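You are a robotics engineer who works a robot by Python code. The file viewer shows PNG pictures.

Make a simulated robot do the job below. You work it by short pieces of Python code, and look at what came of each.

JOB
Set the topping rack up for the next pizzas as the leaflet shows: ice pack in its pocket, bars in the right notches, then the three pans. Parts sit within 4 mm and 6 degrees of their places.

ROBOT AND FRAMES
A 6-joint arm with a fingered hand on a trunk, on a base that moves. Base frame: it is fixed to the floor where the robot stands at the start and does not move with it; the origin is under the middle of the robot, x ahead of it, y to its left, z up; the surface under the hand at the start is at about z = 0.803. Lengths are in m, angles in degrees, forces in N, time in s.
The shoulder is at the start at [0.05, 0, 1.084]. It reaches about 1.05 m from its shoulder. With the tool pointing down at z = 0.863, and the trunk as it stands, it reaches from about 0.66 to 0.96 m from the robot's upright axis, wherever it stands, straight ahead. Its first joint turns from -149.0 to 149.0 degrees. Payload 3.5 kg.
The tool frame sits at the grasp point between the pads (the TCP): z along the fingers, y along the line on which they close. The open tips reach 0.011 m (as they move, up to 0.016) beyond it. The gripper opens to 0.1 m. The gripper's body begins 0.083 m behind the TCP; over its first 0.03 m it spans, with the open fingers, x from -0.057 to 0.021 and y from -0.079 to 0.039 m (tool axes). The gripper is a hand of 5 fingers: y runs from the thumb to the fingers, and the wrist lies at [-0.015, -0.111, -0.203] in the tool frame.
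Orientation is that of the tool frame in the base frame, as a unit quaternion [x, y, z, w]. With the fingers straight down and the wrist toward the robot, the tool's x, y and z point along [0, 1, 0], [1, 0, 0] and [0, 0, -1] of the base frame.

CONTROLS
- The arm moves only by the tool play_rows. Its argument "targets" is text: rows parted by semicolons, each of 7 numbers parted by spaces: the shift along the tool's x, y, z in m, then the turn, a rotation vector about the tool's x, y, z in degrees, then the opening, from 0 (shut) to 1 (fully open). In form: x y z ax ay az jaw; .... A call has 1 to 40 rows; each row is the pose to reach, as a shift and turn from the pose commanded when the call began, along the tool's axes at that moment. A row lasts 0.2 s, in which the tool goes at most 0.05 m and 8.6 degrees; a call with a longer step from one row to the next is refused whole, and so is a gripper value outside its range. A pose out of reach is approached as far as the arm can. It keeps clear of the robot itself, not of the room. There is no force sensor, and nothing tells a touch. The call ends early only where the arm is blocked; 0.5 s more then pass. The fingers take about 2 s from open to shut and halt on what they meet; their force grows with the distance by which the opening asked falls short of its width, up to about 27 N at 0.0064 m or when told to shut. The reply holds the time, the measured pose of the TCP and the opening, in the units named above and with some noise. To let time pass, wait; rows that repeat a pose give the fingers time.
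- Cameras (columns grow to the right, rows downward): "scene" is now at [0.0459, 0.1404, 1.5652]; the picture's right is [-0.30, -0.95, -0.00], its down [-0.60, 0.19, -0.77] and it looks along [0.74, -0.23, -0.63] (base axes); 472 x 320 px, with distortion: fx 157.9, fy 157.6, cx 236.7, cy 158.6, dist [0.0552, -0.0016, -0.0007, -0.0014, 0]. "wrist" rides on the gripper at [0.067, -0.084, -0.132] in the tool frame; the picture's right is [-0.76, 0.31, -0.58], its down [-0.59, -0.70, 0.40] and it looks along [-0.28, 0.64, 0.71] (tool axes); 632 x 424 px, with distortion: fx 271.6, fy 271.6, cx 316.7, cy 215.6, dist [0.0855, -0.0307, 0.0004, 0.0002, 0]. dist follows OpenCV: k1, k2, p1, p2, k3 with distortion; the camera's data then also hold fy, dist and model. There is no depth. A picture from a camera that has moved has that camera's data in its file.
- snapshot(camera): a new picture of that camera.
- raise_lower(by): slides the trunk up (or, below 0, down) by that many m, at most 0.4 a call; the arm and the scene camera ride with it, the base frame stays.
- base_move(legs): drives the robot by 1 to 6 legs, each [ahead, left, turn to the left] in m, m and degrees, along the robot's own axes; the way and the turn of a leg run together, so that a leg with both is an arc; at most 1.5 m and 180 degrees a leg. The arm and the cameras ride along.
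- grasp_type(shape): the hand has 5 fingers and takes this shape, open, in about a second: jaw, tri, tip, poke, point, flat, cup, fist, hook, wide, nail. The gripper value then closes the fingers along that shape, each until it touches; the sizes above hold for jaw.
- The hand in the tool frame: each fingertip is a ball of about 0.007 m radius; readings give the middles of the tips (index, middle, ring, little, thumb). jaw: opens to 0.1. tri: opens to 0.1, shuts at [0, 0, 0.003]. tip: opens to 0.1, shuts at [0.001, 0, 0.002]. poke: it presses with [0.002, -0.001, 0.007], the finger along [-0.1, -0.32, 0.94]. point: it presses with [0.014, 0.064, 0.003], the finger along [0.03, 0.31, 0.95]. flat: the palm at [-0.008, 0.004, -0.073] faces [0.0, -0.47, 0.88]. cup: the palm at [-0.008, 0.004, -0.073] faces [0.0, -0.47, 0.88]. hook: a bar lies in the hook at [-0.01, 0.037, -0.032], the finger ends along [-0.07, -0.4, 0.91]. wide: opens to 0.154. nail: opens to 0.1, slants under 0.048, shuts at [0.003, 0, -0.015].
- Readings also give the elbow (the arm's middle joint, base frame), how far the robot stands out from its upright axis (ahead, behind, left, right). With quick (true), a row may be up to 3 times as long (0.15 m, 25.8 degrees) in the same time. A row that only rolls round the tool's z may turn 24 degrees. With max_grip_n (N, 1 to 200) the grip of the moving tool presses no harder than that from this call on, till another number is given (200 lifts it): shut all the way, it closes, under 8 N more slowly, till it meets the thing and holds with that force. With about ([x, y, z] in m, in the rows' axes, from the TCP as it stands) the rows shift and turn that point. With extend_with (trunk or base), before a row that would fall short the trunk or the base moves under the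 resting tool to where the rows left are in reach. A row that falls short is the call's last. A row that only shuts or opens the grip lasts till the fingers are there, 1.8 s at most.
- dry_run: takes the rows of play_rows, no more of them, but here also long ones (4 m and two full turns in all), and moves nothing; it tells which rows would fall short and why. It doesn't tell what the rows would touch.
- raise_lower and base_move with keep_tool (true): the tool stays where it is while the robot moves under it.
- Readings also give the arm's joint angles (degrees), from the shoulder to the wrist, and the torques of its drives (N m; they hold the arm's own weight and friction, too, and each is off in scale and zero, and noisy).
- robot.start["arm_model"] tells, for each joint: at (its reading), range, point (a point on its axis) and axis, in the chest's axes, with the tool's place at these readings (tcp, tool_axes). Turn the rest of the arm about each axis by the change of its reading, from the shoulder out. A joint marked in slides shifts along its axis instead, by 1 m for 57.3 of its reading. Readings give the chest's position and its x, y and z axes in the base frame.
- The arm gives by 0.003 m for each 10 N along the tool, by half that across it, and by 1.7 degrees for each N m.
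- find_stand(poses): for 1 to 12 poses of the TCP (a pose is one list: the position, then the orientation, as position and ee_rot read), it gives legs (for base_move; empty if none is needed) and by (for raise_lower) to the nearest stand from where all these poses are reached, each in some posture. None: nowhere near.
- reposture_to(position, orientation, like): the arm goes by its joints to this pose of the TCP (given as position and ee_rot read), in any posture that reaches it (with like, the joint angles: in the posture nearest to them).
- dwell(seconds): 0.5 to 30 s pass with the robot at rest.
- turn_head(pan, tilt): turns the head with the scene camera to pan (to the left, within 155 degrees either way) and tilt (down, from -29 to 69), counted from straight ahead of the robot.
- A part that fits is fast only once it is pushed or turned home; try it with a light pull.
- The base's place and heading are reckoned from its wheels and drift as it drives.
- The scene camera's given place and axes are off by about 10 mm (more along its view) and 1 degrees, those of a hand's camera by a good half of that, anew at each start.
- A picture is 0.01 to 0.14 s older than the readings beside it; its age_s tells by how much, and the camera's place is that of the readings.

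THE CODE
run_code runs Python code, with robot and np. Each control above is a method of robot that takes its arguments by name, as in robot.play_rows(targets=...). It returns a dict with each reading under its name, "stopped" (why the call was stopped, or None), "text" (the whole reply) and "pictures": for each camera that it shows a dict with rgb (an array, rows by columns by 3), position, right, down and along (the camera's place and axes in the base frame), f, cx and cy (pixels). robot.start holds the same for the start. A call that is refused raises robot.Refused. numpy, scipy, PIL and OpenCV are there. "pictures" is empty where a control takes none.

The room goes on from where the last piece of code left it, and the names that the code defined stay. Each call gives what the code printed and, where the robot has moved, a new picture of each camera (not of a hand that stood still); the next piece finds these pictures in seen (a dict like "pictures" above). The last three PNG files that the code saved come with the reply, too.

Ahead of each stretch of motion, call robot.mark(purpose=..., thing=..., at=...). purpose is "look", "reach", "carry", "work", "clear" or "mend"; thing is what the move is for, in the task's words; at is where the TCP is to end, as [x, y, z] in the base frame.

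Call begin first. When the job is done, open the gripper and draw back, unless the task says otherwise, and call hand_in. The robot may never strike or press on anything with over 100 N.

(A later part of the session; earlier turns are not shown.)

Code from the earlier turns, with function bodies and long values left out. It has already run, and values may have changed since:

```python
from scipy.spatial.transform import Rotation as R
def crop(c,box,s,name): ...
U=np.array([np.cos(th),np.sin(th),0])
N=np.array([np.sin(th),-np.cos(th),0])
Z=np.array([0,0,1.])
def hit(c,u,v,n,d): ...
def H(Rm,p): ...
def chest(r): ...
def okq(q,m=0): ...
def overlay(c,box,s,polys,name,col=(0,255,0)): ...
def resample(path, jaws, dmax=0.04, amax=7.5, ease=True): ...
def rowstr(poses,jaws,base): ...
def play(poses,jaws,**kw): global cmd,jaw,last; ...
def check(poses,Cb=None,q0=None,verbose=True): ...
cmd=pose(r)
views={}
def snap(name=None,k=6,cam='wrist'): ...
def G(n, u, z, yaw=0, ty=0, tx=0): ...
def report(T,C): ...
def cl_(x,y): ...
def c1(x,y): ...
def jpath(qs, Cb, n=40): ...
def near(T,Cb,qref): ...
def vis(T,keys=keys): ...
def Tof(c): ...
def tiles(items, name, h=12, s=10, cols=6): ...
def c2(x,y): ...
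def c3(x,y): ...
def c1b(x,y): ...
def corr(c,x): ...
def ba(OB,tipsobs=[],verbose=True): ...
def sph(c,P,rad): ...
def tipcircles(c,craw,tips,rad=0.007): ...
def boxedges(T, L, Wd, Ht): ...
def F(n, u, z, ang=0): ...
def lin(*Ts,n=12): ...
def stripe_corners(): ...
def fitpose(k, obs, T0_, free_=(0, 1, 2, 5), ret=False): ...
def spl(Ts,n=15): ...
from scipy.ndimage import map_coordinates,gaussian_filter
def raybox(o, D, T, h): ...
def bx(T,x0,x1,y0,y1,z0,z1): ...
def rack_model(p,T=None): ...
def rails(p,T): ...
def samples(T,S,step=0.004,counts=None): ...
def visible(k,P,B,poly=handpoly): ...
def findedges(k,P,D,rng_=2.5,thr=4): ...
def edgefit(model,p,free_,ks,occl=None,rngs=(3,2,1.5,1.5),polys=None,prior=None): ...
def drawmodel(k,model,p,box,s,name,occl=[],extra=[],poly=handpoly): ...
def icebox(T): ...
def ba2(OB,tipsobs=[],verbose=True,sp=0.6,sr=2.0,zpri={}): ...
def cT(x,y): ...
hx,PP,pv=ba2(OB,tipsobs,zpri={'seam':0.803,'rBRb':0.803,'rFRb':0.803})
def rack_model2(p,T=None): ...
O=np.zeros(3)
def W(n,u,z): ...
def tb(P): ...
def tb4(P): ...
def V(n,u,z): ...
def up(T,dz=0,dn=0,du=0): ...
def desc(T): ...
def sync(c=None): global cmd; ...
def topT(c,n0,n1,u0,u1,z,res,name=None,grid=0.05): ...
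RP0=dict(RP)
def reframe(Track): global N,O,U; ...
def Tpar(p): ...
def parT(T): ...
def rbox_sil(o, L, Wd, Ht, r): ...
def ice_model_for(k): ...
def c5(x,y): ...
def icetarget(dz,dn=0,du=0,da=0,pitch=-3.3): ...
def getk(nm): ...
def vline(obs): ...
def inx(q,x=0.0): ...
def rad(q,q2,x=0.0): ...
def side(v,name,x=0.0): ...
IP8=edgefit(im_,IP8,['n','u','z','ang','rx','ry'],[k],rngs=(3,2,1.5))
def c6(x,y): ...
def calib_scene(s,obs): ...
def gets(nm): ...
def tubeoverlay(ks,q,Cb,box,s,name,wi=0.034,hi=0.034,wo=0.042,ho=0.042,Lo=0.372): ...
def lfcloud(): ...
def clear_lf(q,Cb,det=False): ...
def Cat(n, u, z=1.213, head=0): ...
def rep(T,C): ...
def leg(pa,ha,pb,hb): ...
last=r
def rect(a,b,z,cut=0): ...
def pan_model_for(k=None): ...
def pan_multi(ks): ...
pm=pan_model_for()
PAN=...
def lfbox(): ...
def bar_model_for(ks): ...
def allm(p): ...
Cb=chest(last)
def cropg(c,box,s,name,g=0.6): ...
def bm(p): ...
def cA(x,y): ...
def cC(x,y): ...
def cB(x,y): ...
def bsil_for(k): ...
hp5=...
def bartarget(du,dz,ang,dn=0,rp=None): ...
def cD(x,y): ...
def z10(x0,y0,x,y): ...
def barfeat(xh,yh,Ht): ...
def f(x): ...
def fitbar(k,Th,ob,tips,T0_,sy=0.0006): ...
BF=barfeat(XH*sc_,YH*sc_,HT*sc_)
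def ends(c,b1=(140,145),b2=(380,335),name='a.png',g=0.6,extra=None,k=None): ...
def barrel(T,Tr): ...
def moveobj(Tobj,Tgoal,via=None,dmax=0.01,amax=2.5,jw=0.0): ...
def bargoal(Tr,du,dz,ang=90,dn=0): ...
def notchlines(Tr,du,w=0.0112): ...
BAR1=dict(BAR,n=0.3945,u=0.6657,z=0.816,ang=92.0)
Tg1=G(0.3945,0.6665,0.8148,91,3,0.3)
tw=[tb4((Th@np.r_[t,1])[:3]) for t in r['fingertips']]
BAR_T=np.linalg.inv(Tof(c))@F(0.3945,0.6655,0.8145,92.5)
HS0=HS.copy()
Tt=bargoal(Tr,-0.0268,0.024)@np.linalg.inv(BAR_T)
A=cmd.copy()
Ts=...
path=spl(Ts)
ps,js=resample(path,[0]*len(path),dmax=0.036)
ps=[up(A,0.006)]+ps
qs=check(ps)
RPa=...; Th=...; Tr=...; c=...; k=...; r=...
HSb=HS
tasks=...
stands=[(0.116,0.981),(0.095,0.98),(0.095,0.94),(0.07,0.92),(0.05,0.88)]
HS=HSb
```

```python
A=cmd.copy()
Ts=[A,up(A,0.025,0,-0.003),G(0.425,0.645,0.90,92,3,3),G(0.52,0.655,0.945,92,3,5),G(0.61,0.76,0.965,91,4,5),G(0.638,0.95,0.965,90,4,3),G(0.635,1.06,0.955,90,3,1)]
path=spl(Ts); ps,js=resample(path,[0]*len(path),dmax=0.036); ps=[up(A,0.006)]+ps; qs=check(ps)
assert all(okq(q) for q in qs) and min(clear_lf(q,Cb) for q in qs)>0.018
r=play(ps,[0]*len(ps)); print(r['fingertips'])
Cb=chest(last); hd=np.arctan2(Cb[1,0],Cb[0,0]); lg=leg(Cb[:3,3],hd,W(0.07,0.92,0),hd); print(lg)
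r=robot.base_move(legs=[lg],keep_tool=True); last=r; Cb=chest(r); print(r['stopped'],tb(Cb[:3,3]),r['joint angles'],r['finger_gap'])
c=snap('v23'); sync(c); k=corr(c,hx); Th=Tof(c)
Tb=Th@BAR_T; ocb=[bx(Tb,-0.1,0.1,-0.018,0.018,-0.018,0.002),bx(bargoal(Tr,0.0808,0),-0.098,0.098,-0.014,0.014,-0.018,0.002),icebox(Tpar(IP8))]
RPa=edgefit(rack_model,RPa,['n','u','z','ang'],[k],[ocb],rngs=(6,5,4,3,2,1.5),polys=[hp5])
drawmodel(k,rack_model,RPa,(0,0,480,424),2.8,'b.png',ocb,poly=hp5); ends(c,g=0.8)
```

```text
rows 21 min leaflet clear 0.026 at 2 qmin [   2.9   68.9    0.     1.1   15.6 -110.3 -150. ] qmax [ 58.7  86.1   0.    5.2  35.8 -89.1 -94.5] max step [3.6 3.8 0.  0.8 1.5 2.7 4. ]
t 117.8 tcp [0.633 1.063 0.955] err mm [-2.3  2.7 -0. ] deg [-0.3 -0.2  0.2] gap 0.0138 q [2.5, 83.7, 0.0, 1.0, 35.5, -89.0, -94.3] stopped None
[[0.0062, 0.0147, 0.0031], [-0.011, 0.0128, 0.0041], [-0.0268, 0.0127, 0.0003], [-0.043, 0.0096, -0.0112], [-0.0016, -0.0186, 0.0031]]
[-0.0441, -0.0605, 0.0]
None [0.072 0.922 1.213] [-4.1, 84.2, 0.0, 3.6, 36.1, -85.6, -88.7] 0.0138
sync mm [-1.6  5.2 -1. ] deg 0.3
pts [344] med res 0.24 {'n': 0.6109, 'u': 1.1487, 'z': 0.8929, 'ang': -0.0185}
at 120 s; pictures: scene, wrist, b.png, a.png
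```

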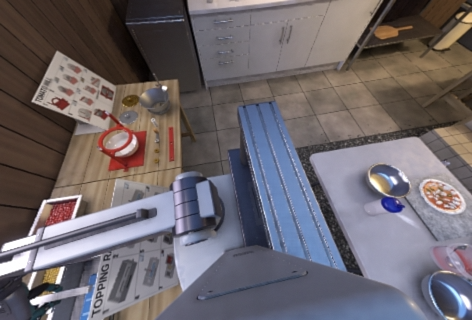

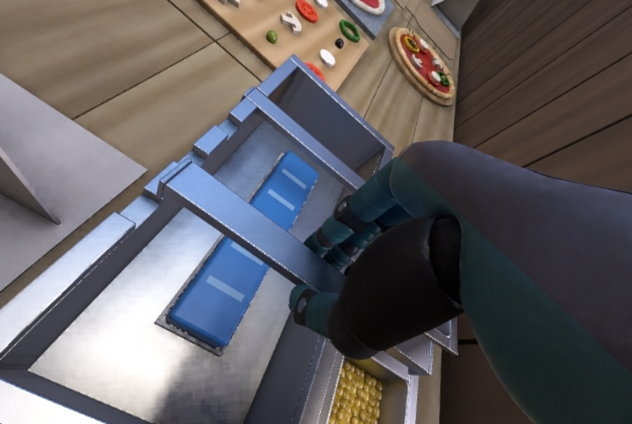

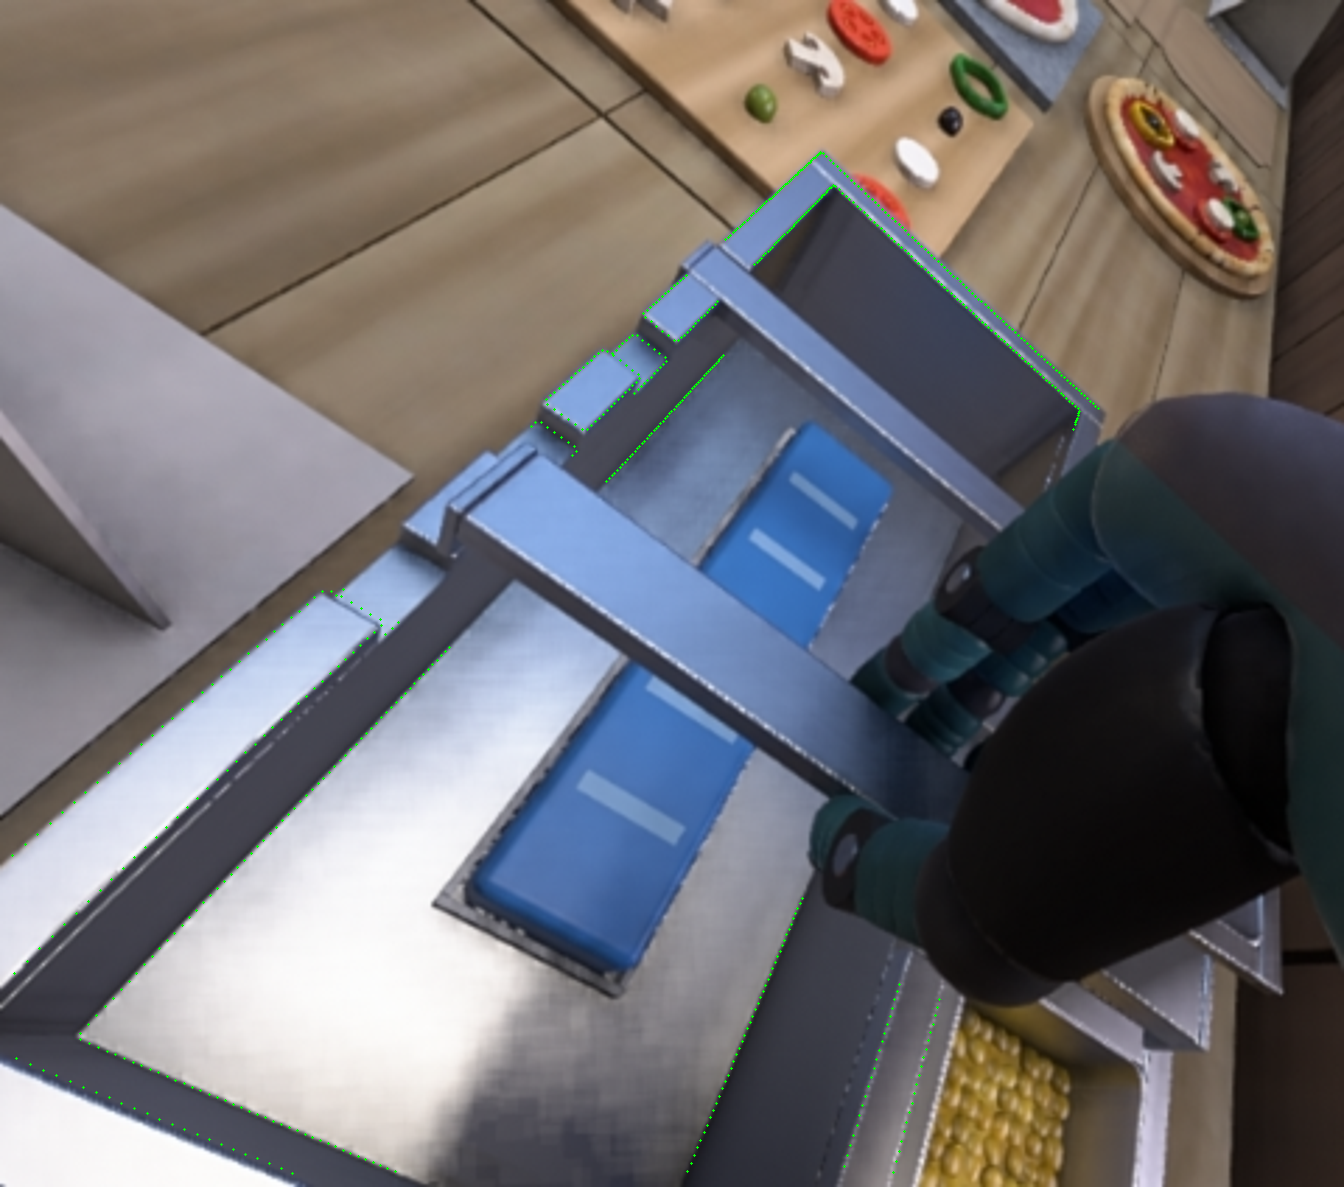

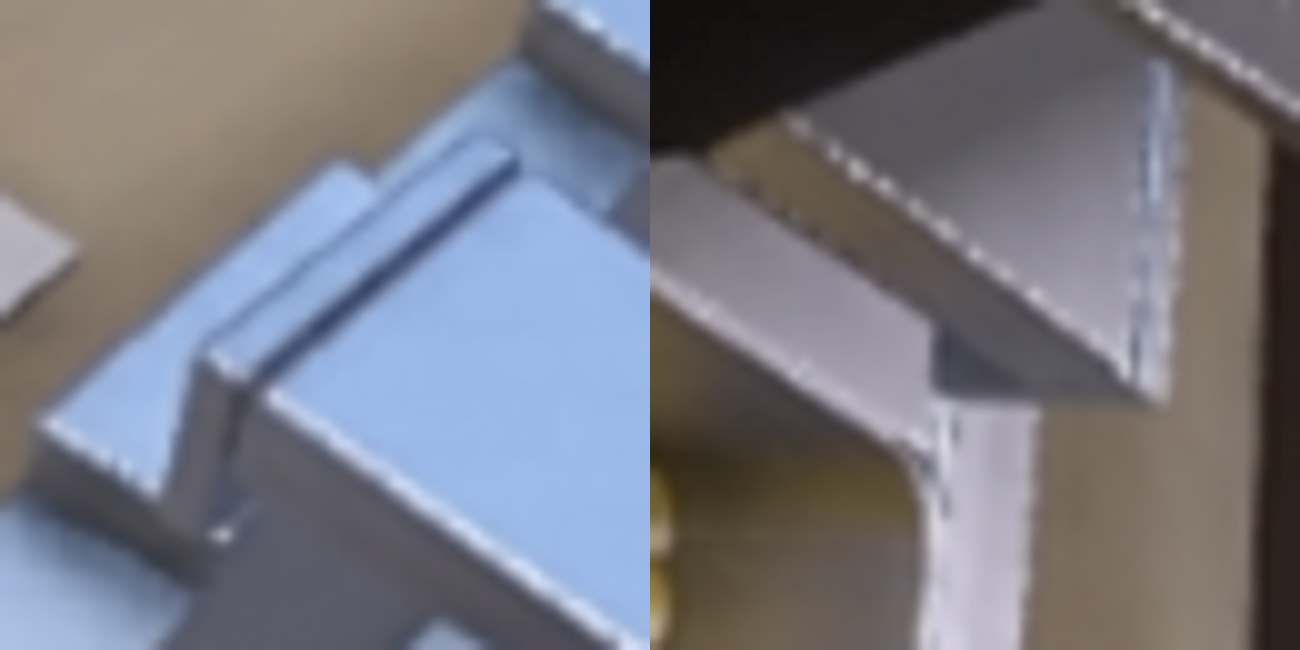

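```python
reframe(rack_model(RPa)[0]); LC=lfcloud(); views['v23']['frame']=(O.copy(),N.copy(),U.copy()); RPa=dict(RP0,z=RPa['z']); Tr=rack_model(RPa)[0]
o23=dict(nf=z10(140,145,222,365),nb=z10(140,145,503,150),ff=z10(380,335,502,397),fb=z10(380,335,522,66),nl=z10(140,145,190,535),fl=z10(380,335,292,388))
T=fitbar(k,Th,o23,last['fingertips'],Tb,sy=1); T2=fitbar(k,Th,o23,last['fingertips'],Tb,sy=0.0004)
Tm=H(R.from_matrix([T[:3,:3],T2[:3,:3]]).mean().as_matrix(),(T[:3,3]+T2[:3,3])/2); BAR_T=np.linalg.inv(Th)@Tm
Tt=bargoal(Tr,-0.0268,0.0135)@np.linalg.inv(BAR_T)
path=spl([cmd,up(Tt,0.02,0.003,-0.008),Tt]); ps,js=resample(path,[0]*len(path),dmax=0.022,amax=4); qs=check(ps)
r=play(ps,js); print(r['fingertips'])
c=snap('v24'); c['frame']=(O.copy(),N.copy(),U.copy()); k=corr(c,hx); Th=Tof(c)
Tb=Th@BAR_T; ocb=[bx(Tb,-0.098,0.098,-0.012,0.012,-0.018,0.002),bx(bargoal(Tr,0.0808,0),-0.098,0.098,-0.014,0.014,-0.018,0.002),icebox(Tpar(IP8))]
RPa=edgefit(rack_model,RPa,['n','u','z','ang'],[k],[ocb],rngs=(4,3,2,1.5),polys=[hp5]); Tr=rack_model(RPa)[0]; barrel(Tb,Tr)
ends(c,(135,145),(372,335),g=0.8,extra=[(Tb@np.r_[v,1])[:3] for v in BF.values()]+notchlines(Tr,-0.0268),k=k)
ends(c,(135,145),(372,335),g=0.8,name='b.png')
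```

```text
frame turned 0.14 deg; O [ 0.01   -0.0066  0.    ]
n,u,z [0.6357 1.0606 0.9545] ang 86.85 zaxis(n,u) [-1.5  0.8] res [ 0.6  1.3 -0.2 -0.1 -0.4 -1.7  0.9  0.6 -0.6 -1.3 -0.2  1.2 -0. ] sd mm/deg [0.31 0.24 0.37 0.44 0.38 0.22]
tips in bar [[0.0091, -0.0166, -0.0031], [-0.0081, -0.0157, -0.0054], [-0.0258, -0.0162, -0.0028], [-0.0413, -0.0145, 0.0074], [-0.0007, 0.0162, -0.0035]]
n,u,z [0.6356 1.0607 0.9544] ang 86.78 zaxis(n,u) [-1.6  0.9] res [ 0.6  1.1 -0.3  0.1 -0.5 -1.8  0.9  0.5 -0.4 -1.4 -0.2  1.2 -0.7] sd mm/deg [0.28 0.21 0.33 0.44 0.35 0.2 ]
tips in bar [[0.009, -0.0165, -0.0029], [-0.0082, -0.0156, -0.0053], [-0.0258, -0.0162, -0.0027], [-0.0414, -0.0145, 0.0074], [-0.0008, 0.0163, -0.0034]]
rows 5 min leaflet clear 0.036 at 4 qmin [-10.4  78.8   0.    3.3  36.3 -85.2 -88.7] qmax [ -5.2  83.9   0.    3.6  37.6 -80.6 -87.7] max step [2.  1.9 0.  0.1 0.5 1.7 0.5]
t 121.4 tcp [0.61  1.122 0.908] err mm [-0.1  0.2  1.8] deg [-0.2 -0.1 -0.1] gap 0.0133 q [-10.4, 78.8, 0.0, 3.7, 37.5, -80.7, -88.6] stopped None
[[0.0055, 0.0138, 0.0041], [-0.011, 0.0128, 0.0041], [-0.0284, 0.0123, 0.0001], [-0.043, 0.0096, -0.0112], [-0.0004, -0.0177, 0.0027]]
pts [272] med res 0.24 {'n': 0.6118, 'u': 1.1456, 'z': 0.8925, 'ang': -0.0699}
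ends in rack (du,-dn,dz) mm [[-25.9, 92.3, 13.1], [-25.8, -92.7, 13.1]]
at 121 s; pictures: scene, wrist, a.png, b.png
```

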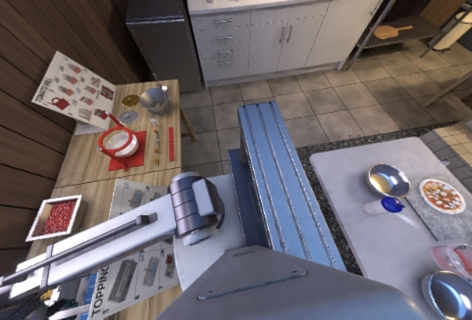

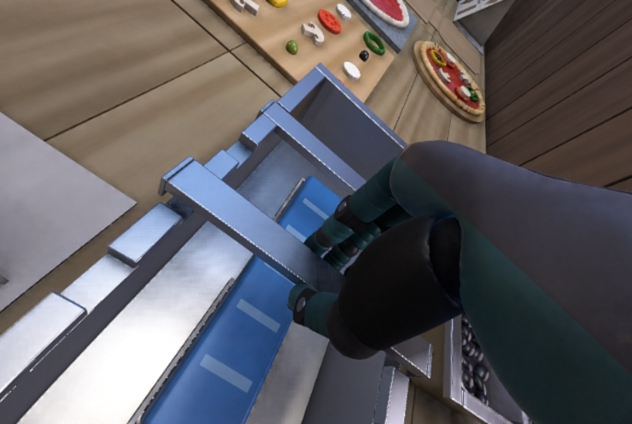

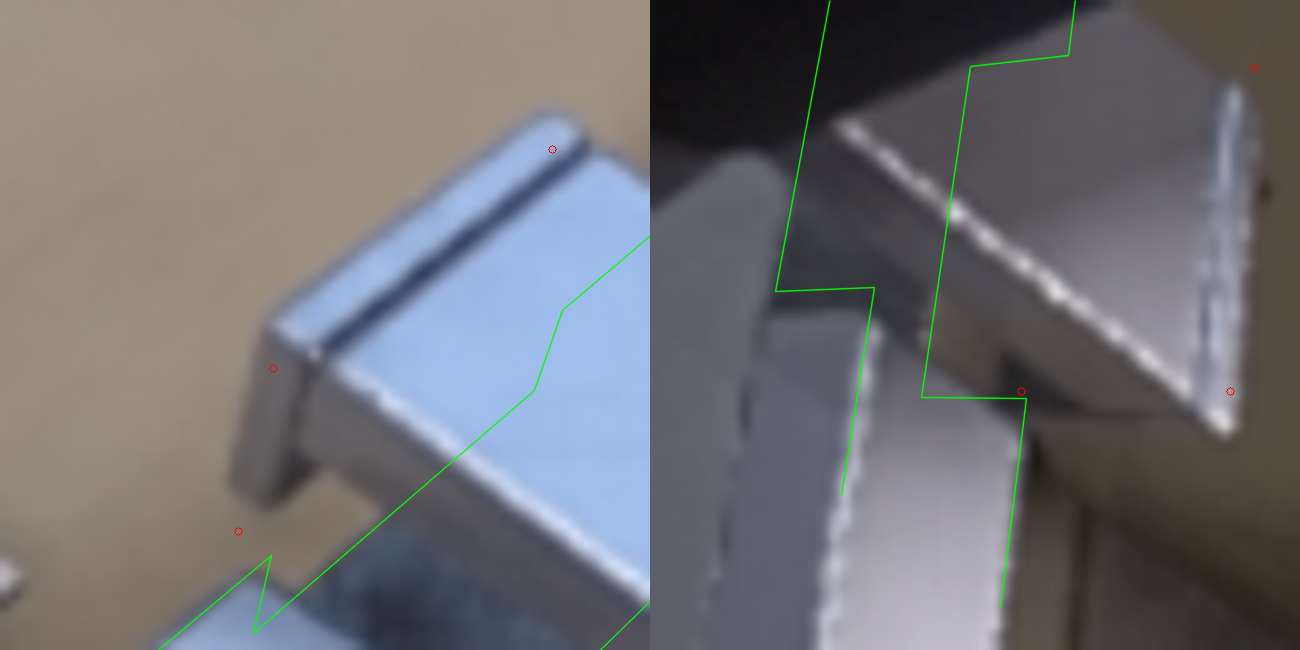

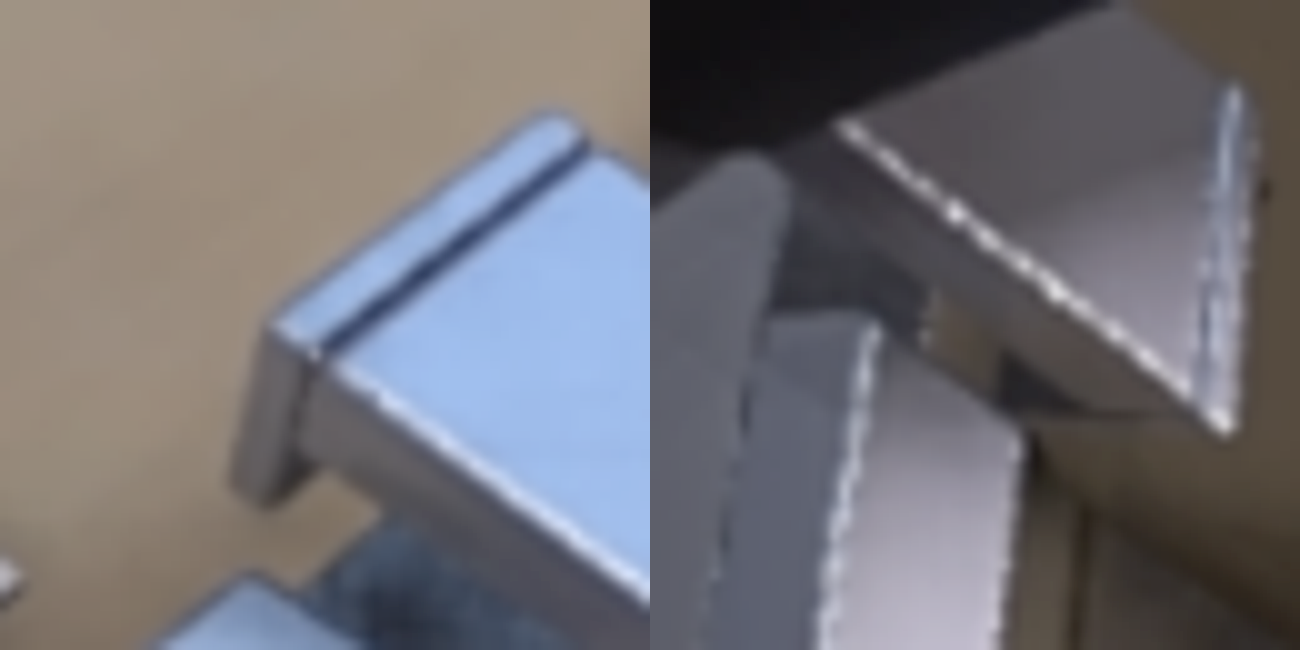

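```python
def inrack(k_,q,Tr_,dz=0):
    P=hit(k_,*q,Z,Tr_[2,3]+dz); return ((np.linalg.inv(Tr_)@np.r_[P,1])[:3]*1000).round(1)
print('n3 right edge',inrack(k,z10(135,145,250,572),Tr),inrack(k,z10(372,335,372,432),Tr),inrack(k,z10(372,335,228,322),Tr))
k23=getk('v23'); Tr23=F(RP0['n'],RP0['u'],0.8929,RP0['ang'])
print('v23 n3 right',inrack(k23,z10(140,145,340,160),Tr23),'n3 left',inrack(k23,c3(541,403),Tr23),inrack(k23,c3(585,433),Tr23),'n4 left',inrack(k23,z10(140,145,40,422),Tr23),'n4 right',inrack(k23,c3(320,596),Tr23))
print('v24 n4',inrack(k,(108,246),Tr),inrack(k,(53,292.5),Tr))
o24=dict(nf=z10(135,145,295,338),nb=z10(135,145,568,123),ff=z10(372,335,572,425),fb=z10(372,335,590,92),nl=z10(135,145,255,503),fl=z10(372,335,355,407))
T=fitbar(k,Th,o24,last['fingertips'],Tb,sy=1); T2=fitbar(k,Th,o24,last['fingertips'],Tb,sy=0.0004); barrel(T,Tr); barrel(T2,Tr)
```

```text
n3 right edge [-39.4  90.8   0. ] [-40.  -90.8   0. ] [-39.7 -78.3   0. ]
v23 n3 right [-39.8  90.8   0. ] n3 left [-16.4  91.1   0. ] [-15.8  77.5   0. ] n4 left [-70.2  90.6   0. ] n4 right [-94.7  90.4   0. ]
v24 n4 [-69.8  90.4   0. ] [-93.5  90.3   0. ]
n,u,z [0.6122 1.1194 0.9062] ang 89.29 zaxis(n,u) [ 0.9 -0.2] res [-1.1  0.6  2.2  0.3 -1.8 -2.3  1.9  0.4 -1.  -0.6  0.2  1.7 -0. ] sd mm/deg [0.33 0.22 0.36 0.44 0.38 0.22]
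tips in bar [[0.0087, -0.0159, -0.0049], [-0.0078, -0.0161, -0.0059], [-0.0254, -0.0169, -0.003], [-0.0409, -0.0154, 0.0073], [0.0005, 0.015, -0.0035]]
n,u,z [0.6119 1.1195 0.906 ] ang 89.12 zaxis(n,u) [ 0.6 -0.2] res [-1.1  0.3  2.   0.7 -2.  -2.6  2.   0.2 -0.5 -0.8  0.2  1.8 -1.7] sd mm/deg [0.3  0.2  0.32 0.44 0.34 0.2 ]
tips in bar [[0.0085, -0.0157, -0.0045], [-0.008, -0.0159, -0.0057], [-0.0256, -0.0168, -0.0029], [-0.0411, -0.0153, 0.0074], [0.0002, 0.0152, -0.0032]]
ends in rack (du,-dn,dz) mm [[-25.2, 92.1, 15.2], [-27.3, -92.9, 12.2]]
ends in rack (du,-dn,dz) mm [[-24.7, 92.3, 14.4], [-27.4, -92.6, 12.4]]
at 121 s; pictures: none, as the robot has not moved
```

```python
Tm=H(R.from_matrix([T[:3,:3],T2[:3,:3]]).mean().as_matrix(),(T[:3,3]+T2[:3,3])/2); BAR_T=np.linalg.inv(Th)@Tm
r=moveobj(Tm,bargoal(Tr,-0.0277,-0.0007),via=0.012,dmax=0.004); print(r['fingertips'],r['joint torques'])
c=snap('v25'); c['frame']=(O.copy(),N.copy(),U.copy()); k=corr(c,hx); Th=Tof(c)
Tb=Th@BAR_T; ocb[0]=bx(Tb,-0.098,0.098,-0.012,0.012,-0.018,0.002)
RPa=edgefit(rack_model,RPa,['n','u','z','ang'],[k],[ocb],rngs=(3,2,1.5),polys=[hp5]); Tr=rack_model(RPa)[0]; barrel(Tb,Tr)
ends(c,(135,145),(372,335),g=0.8,extra=[(Tb@np.r_[v,1])[:3] for v in BF.values()],k=k)
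```

```text
rows 5 min leaflet clear 0.027 at 4 qmin [-10.3  77.4   0.    3.5  37.4 -80.4 -90.5] qmax [-10.3  78.7   0.    3.6  37.5 -79.3 -89.5] max step [0.  0.4 0.  0.  0.  0.3 0.5]
t 122.7 tcp [0.609 1.12  0.892] err mm [-0.5 -0.1  0.5] deg [-0.2 -0.2  0.1] gap 0.0133 q [-10.4, 77.5, 0.0, 3.7, 37.3, -79.4, -90.5] stopped None
[[0.0055, 0.0138, 0.0041], [-0.011, 0.0128, 0.0041], [-0.0284, 0.0123, 0.0001], [-0.043, 0.0096, -0.0112], [-0.0004, -0.0177, 0.0027]] [-1.59, 14.11, -0.61, -8.03, 0.68, -0.18, 0.16]
pts [278] med res 0.24 {'n': 0.6126, 'u': 1.145, 'z': 0.8937, 'ang': -0.2617}
ends in rack (du,-dn,dz) mm [[-27.5, 92.4, -0.3], [-27.3, -92.6, 0.2]]
at 123 s; pictures: scene, wrist, a.png
```

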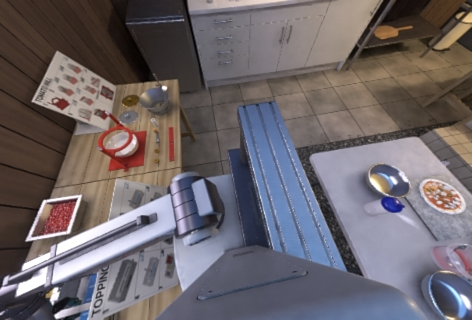

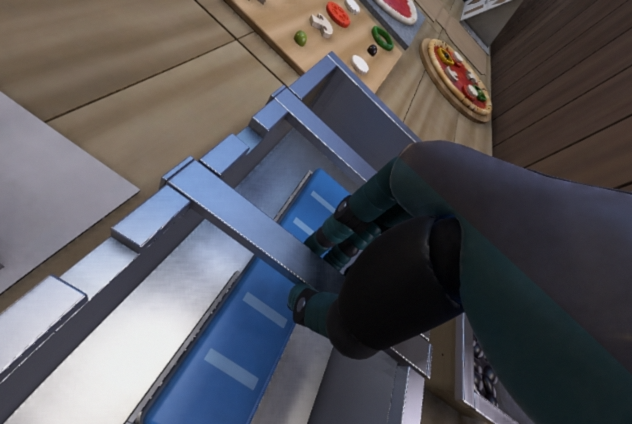

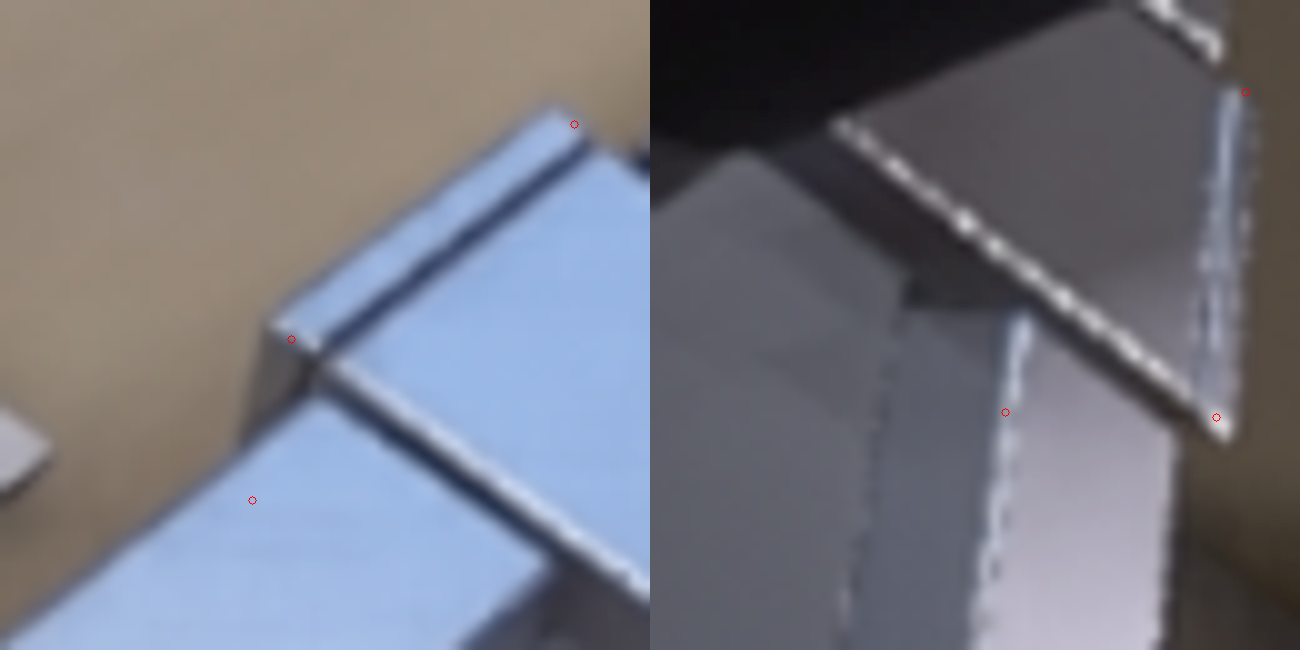

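```python
def depth_on_wall(nm,q,P,side_=-1):
    k_=getk(nm); T=Tpar(P); nn=T[:3,1]; o=(T@[0,side_*(P['Wd']/2-P['fw']-0.001),0,1])[:3]
    X=hit(k_,*q,nn,nn@o); return ((np.linalg.inv(T)@np.r_[X,1])[:3]*1000).round(1)
print('olive base',depth_on_wall('v9',c3(278,466),PAN['black']),depth_on_wall('v9',c3(435,562),PAN['black']))
print('corn',depth_on_wall('v12',(100+300/3.6,100+935/3.6),PAN['yellow']),depth_on_wall('v9',c3(760,840),PAN['yellow']))
print('tomato',depth_on_wall('v9',c3(1180,1025),PAN['red']),depth_on_wall('v1',c1(920,885),PAN['red']))
from scipy.signal import fftconvolve
def planesweep(a,b,P,zs):
    ka,kb=getk(a),getk(b); out=[]
    for z in zs:
        n0,n1,u0,u1=P
        A=topT(ka,n0,n1,u0,u1,z,0.0007,None,0).astype(float).mean(2); B=topT(kb,n0,n1,u0,u1,z,0.0007,None,0).astype(float).mean(2)
        A=gaussian_filter(A,1.5)-gaussian_filter(A,8); B=gaussian_filter(B,1.5)-gaussian_filter(B,8); out.append((A*B).sum()/np.sqrt((A*A).sum()*(B*B).sum()))
    return dict(zip(np.round(zs,3).tolist(),np.round(out,2).tolist()))
zs=np.arange(0.82,0.856,0.003)
print(planesweep('v9','v8',(0.83,0.855,1.17,1.26),zs)); print(planesweep('v9','v2',(0.79,0.825,1.02,1.06),zs)); print(planesweep('v1','leaf',(0.84,0.87,0.71,0.81),zs))
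cropg(views['v8'],(140,40,310,215),7,'a.png',0.55); cropg(views['v13'],(0,280,160,424),7,'b.png',0.7); cropg(views['v13'],(470,350,632,424),7,'c.png',0.6) if False else cropg(views['v12'],(380,350,560,424),7,'c.png',0.6)
```

```text
olive base [ 42.9 -38.2 -44.1] [-16.5 -38.2 -45.5]
corn [  20.2  -38.9 -106.2] [ 24.  -38.9 -36.9]
tomato [-51.  -66.2 -35. ] [ 125.9  -66.2 -108.5]
{0.82: -0.15, 0.823: -0.05, 0.826: -0.0, 0.829: 0.09, 0.832: 0.23, 0.835: 0.45, 0.838: 0.65, 0.841: 0.59, 0.844: 0.33, 0.847: 0.15, 0.85: 0.06, 0.853: 0.05, 0.856: 0.0}
{0.82: -0.13, 0.823: -0.34, 0.826: 0.15, 0.829: -0.08, 0.832: -0.05, 0.835: 0.58, 0.838: 0.22, 0.841: 0.29, 0.844: 0.06, 0.847: -0.19, 0.85: 0.1, 0.853: -0.1, 0.856: -0.01}
{0.82: 0.11, 0.823: 0.27, 0.826: -0.04, 0.829: -0.09, 0.832: 0.25, 0.835: 0.2, 0.838: -0.14, 0.841: 0.01, 0.844: 0.04, 0.847: -0.08, 0.85: -0.09, 0.853: -0.06, 0.856: -0.03}
at 123 s; pictures: a.png, b.png, c.png
```

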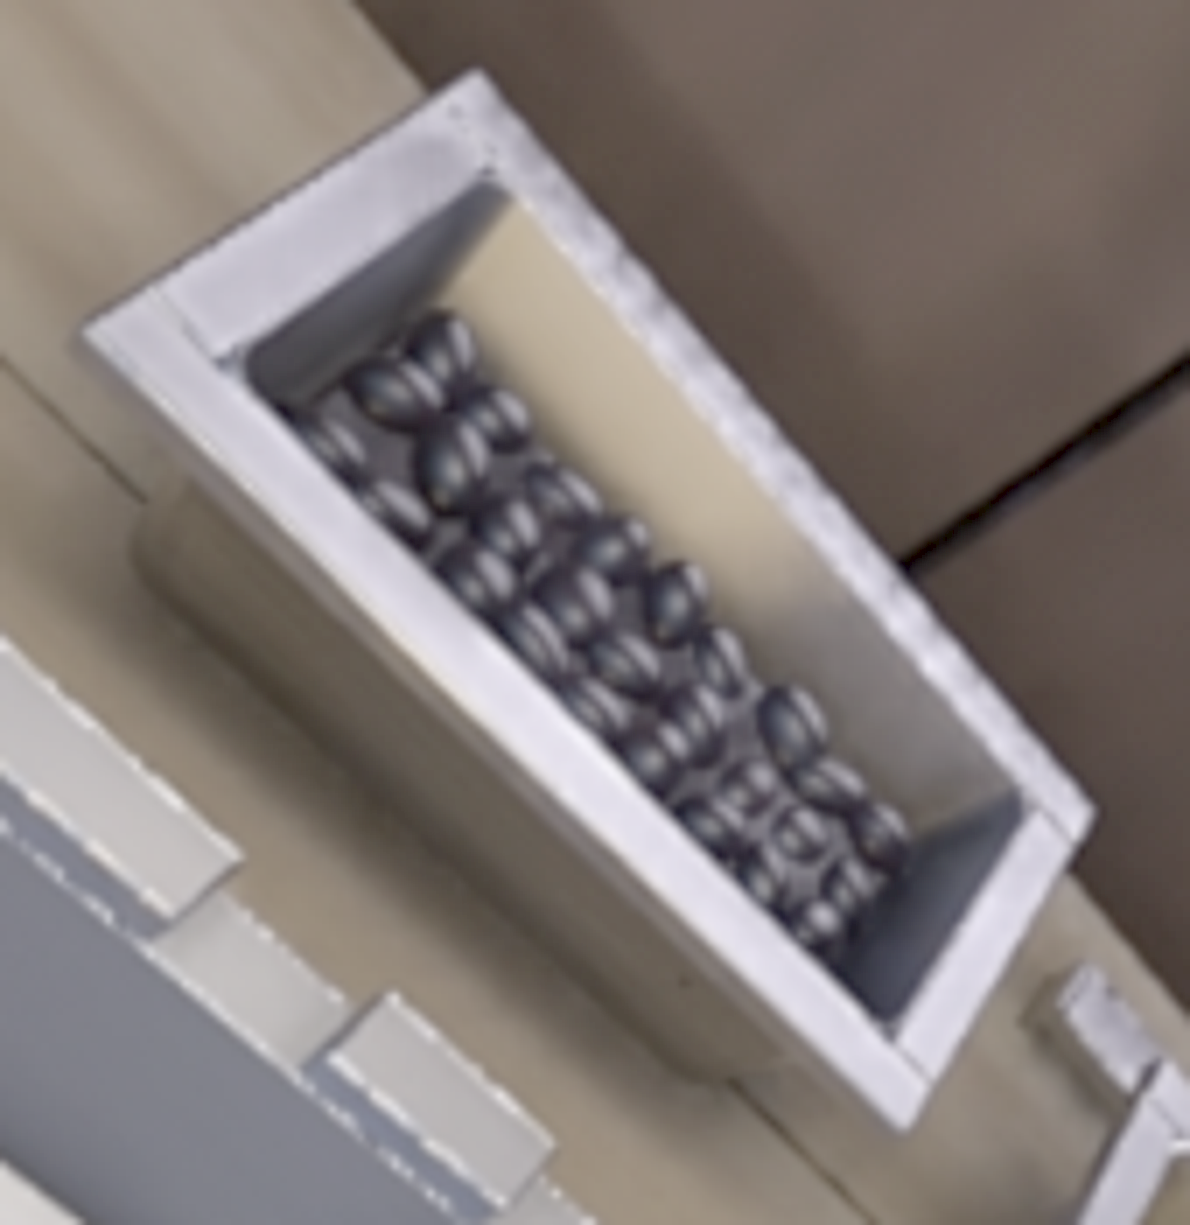

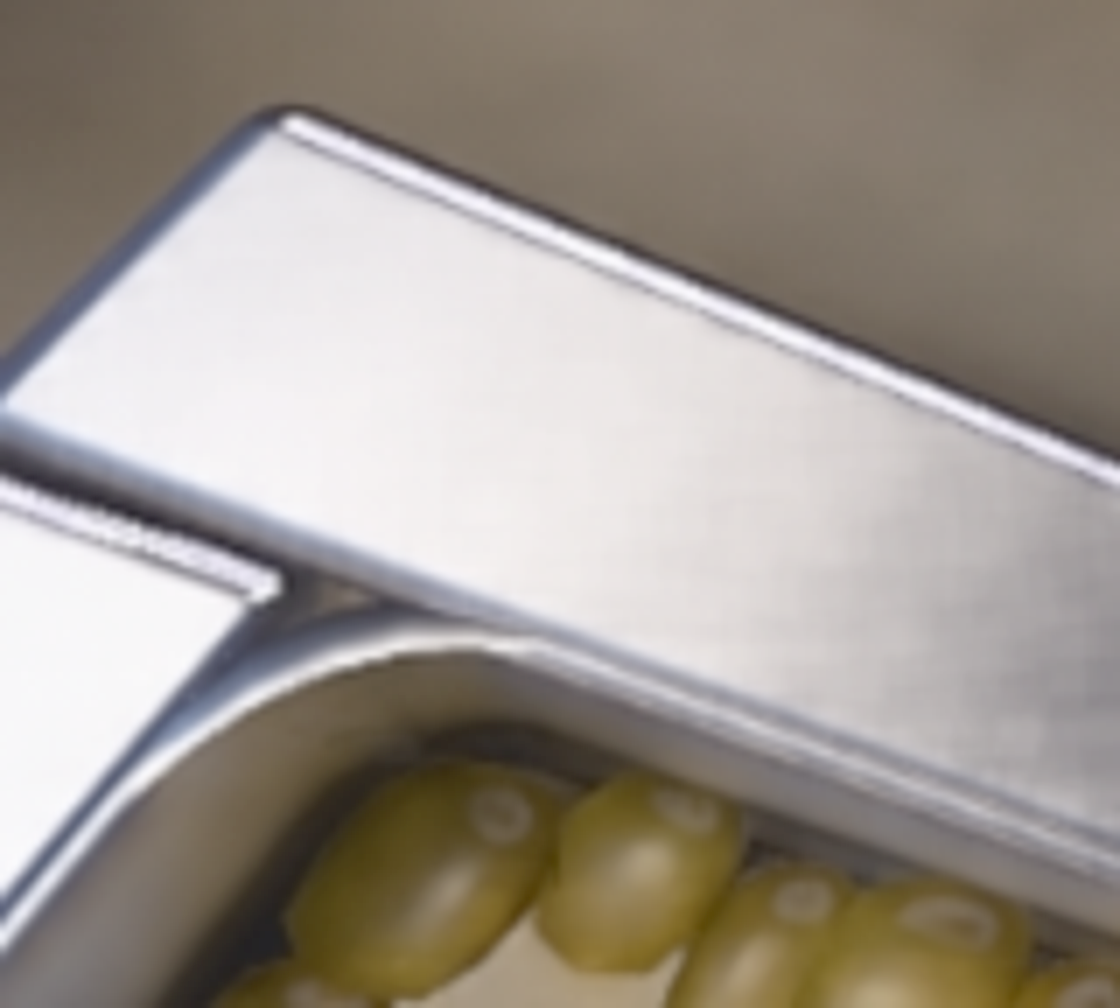

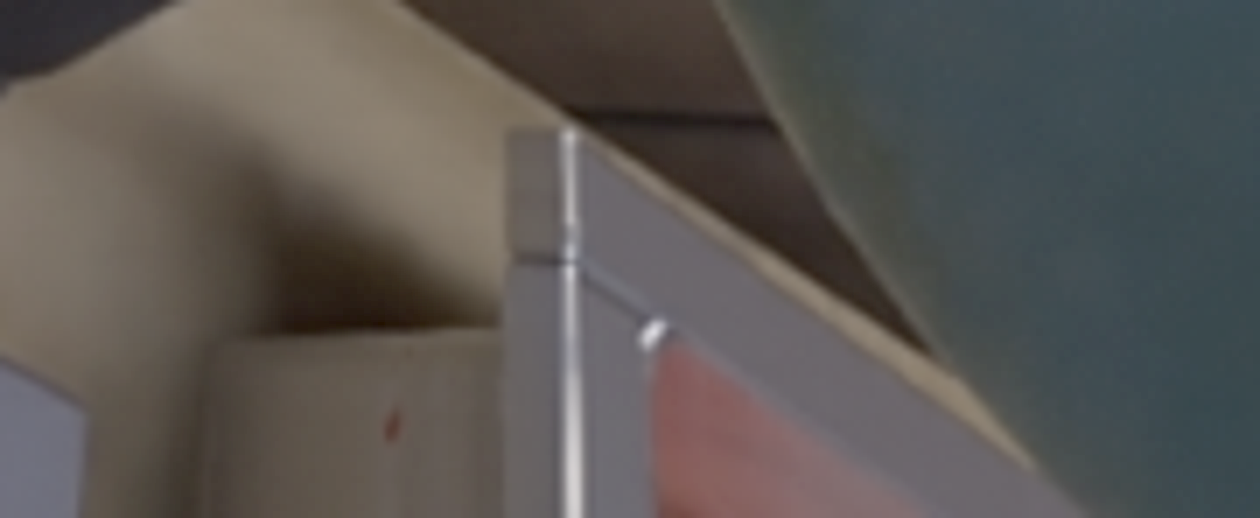

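```python
HS=HS0.copy()
A=cmd.copy(); A2=G(0.64,1.13,0.945,91,0,2)
robot.mark(purpose='clear',thing='front bar',at=A2[:3,3].tolist())
r=play([A,up(A,0.012),up(A,0.032,0.008),A2],[0.42]*4)
c=snap('v26',k=3); c['frame']=(O.copy(),N.copy(),U.copy()); crop(c,(0,0,480,424),2.8,'b.png')
Pk=PAN['black']; Tpre=G(Pk['n']-0.007,Pk['u'],0.905,90+Pk['ang'],-6,3.5)
robot.mark(purpose='reach',thing='olive pan',at=up(Tpre,-0.055)[:3,3].tolist())
last=robot.grasp_type(shape='wide'); print(last['fingertips'],last['finger_gap'])
path=spl([cmd,G(0.75,1.185,0.945,92,-4,3),Tpre]); ps,js=resample(path,list(np.linspace(1,0.65,len(path))),dmax=0.035); qs=check(ps)
r=play(ps,js); print(r['fingertips'])
c=snap('v27'); c['frame']=(O.copy(),N.copy(),U.copy()); k=corr(c,hx); Th=Tof(c); print([tb4((Th@np.r_[t,1])[:3]) for t in r['fingertips']])
drawmodel(k,pm,Pk,(0,0,480,424),2.8,'a.png',extra=tipcircles(k,c,r['fingertips']))
```

```text
t 125.3 tcp [0.641 1.13  0.944] err mm [ 1.3  0.4 -0.5] deg [-0.  0.  0.] gap 0.0385 q [-11.5, 83.6, 0.0, 4.0, 35.1, -78.9, -85.4] stopped None
[[0.0061, 0.08, -0.0168], [-0.0109, 0.0823, -0.0152], [-0.0272, 0.0783, -0.0156], [-0.0459, 0.0742, -0.0383], [-0.0008, -0.084, -0.0129]] 0.1514
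rows 7 min leaflet clear 0.055 at 6 qmin [-16.2  82.2   0.    4.8  33.1 -78.4 -85.9] qmax [-12.1  84.9   0.   14.   35.  -70.9 -84.6] max step [1.1 1.4 0.  1.7 0.5 2.  0.7]
t 128.8 tcp [0.818 1.217 0.906] err mm [0.1 0.9 1.2] deg [0.1 0.1 0.1] gap 0.1001 q [-16.1, 82.2, 0.0, 14.1, 33.2, -71.0, -85.9] stopped None
[[0.0062, 0.0545, 0.0001], [-0.0115, 0.0579, 0.0042], [-0.0267, 0.0589, -0.0003], [-0.0431, 0.0541, -0.0214], [0.0, -0.0574, 0.0022]]
[array([0.811 , 1.2696, 0.9013]), array([0.8289, 1.2734, 0.8989]), array([0.8435, 1.2751, 0.9049]), array([0.8577, 1.2721, 0.9278]), array([0.8206, 1.158 , 0.9064])]
at 129 s; pictures: scene, wrist, b.png, a.png
```

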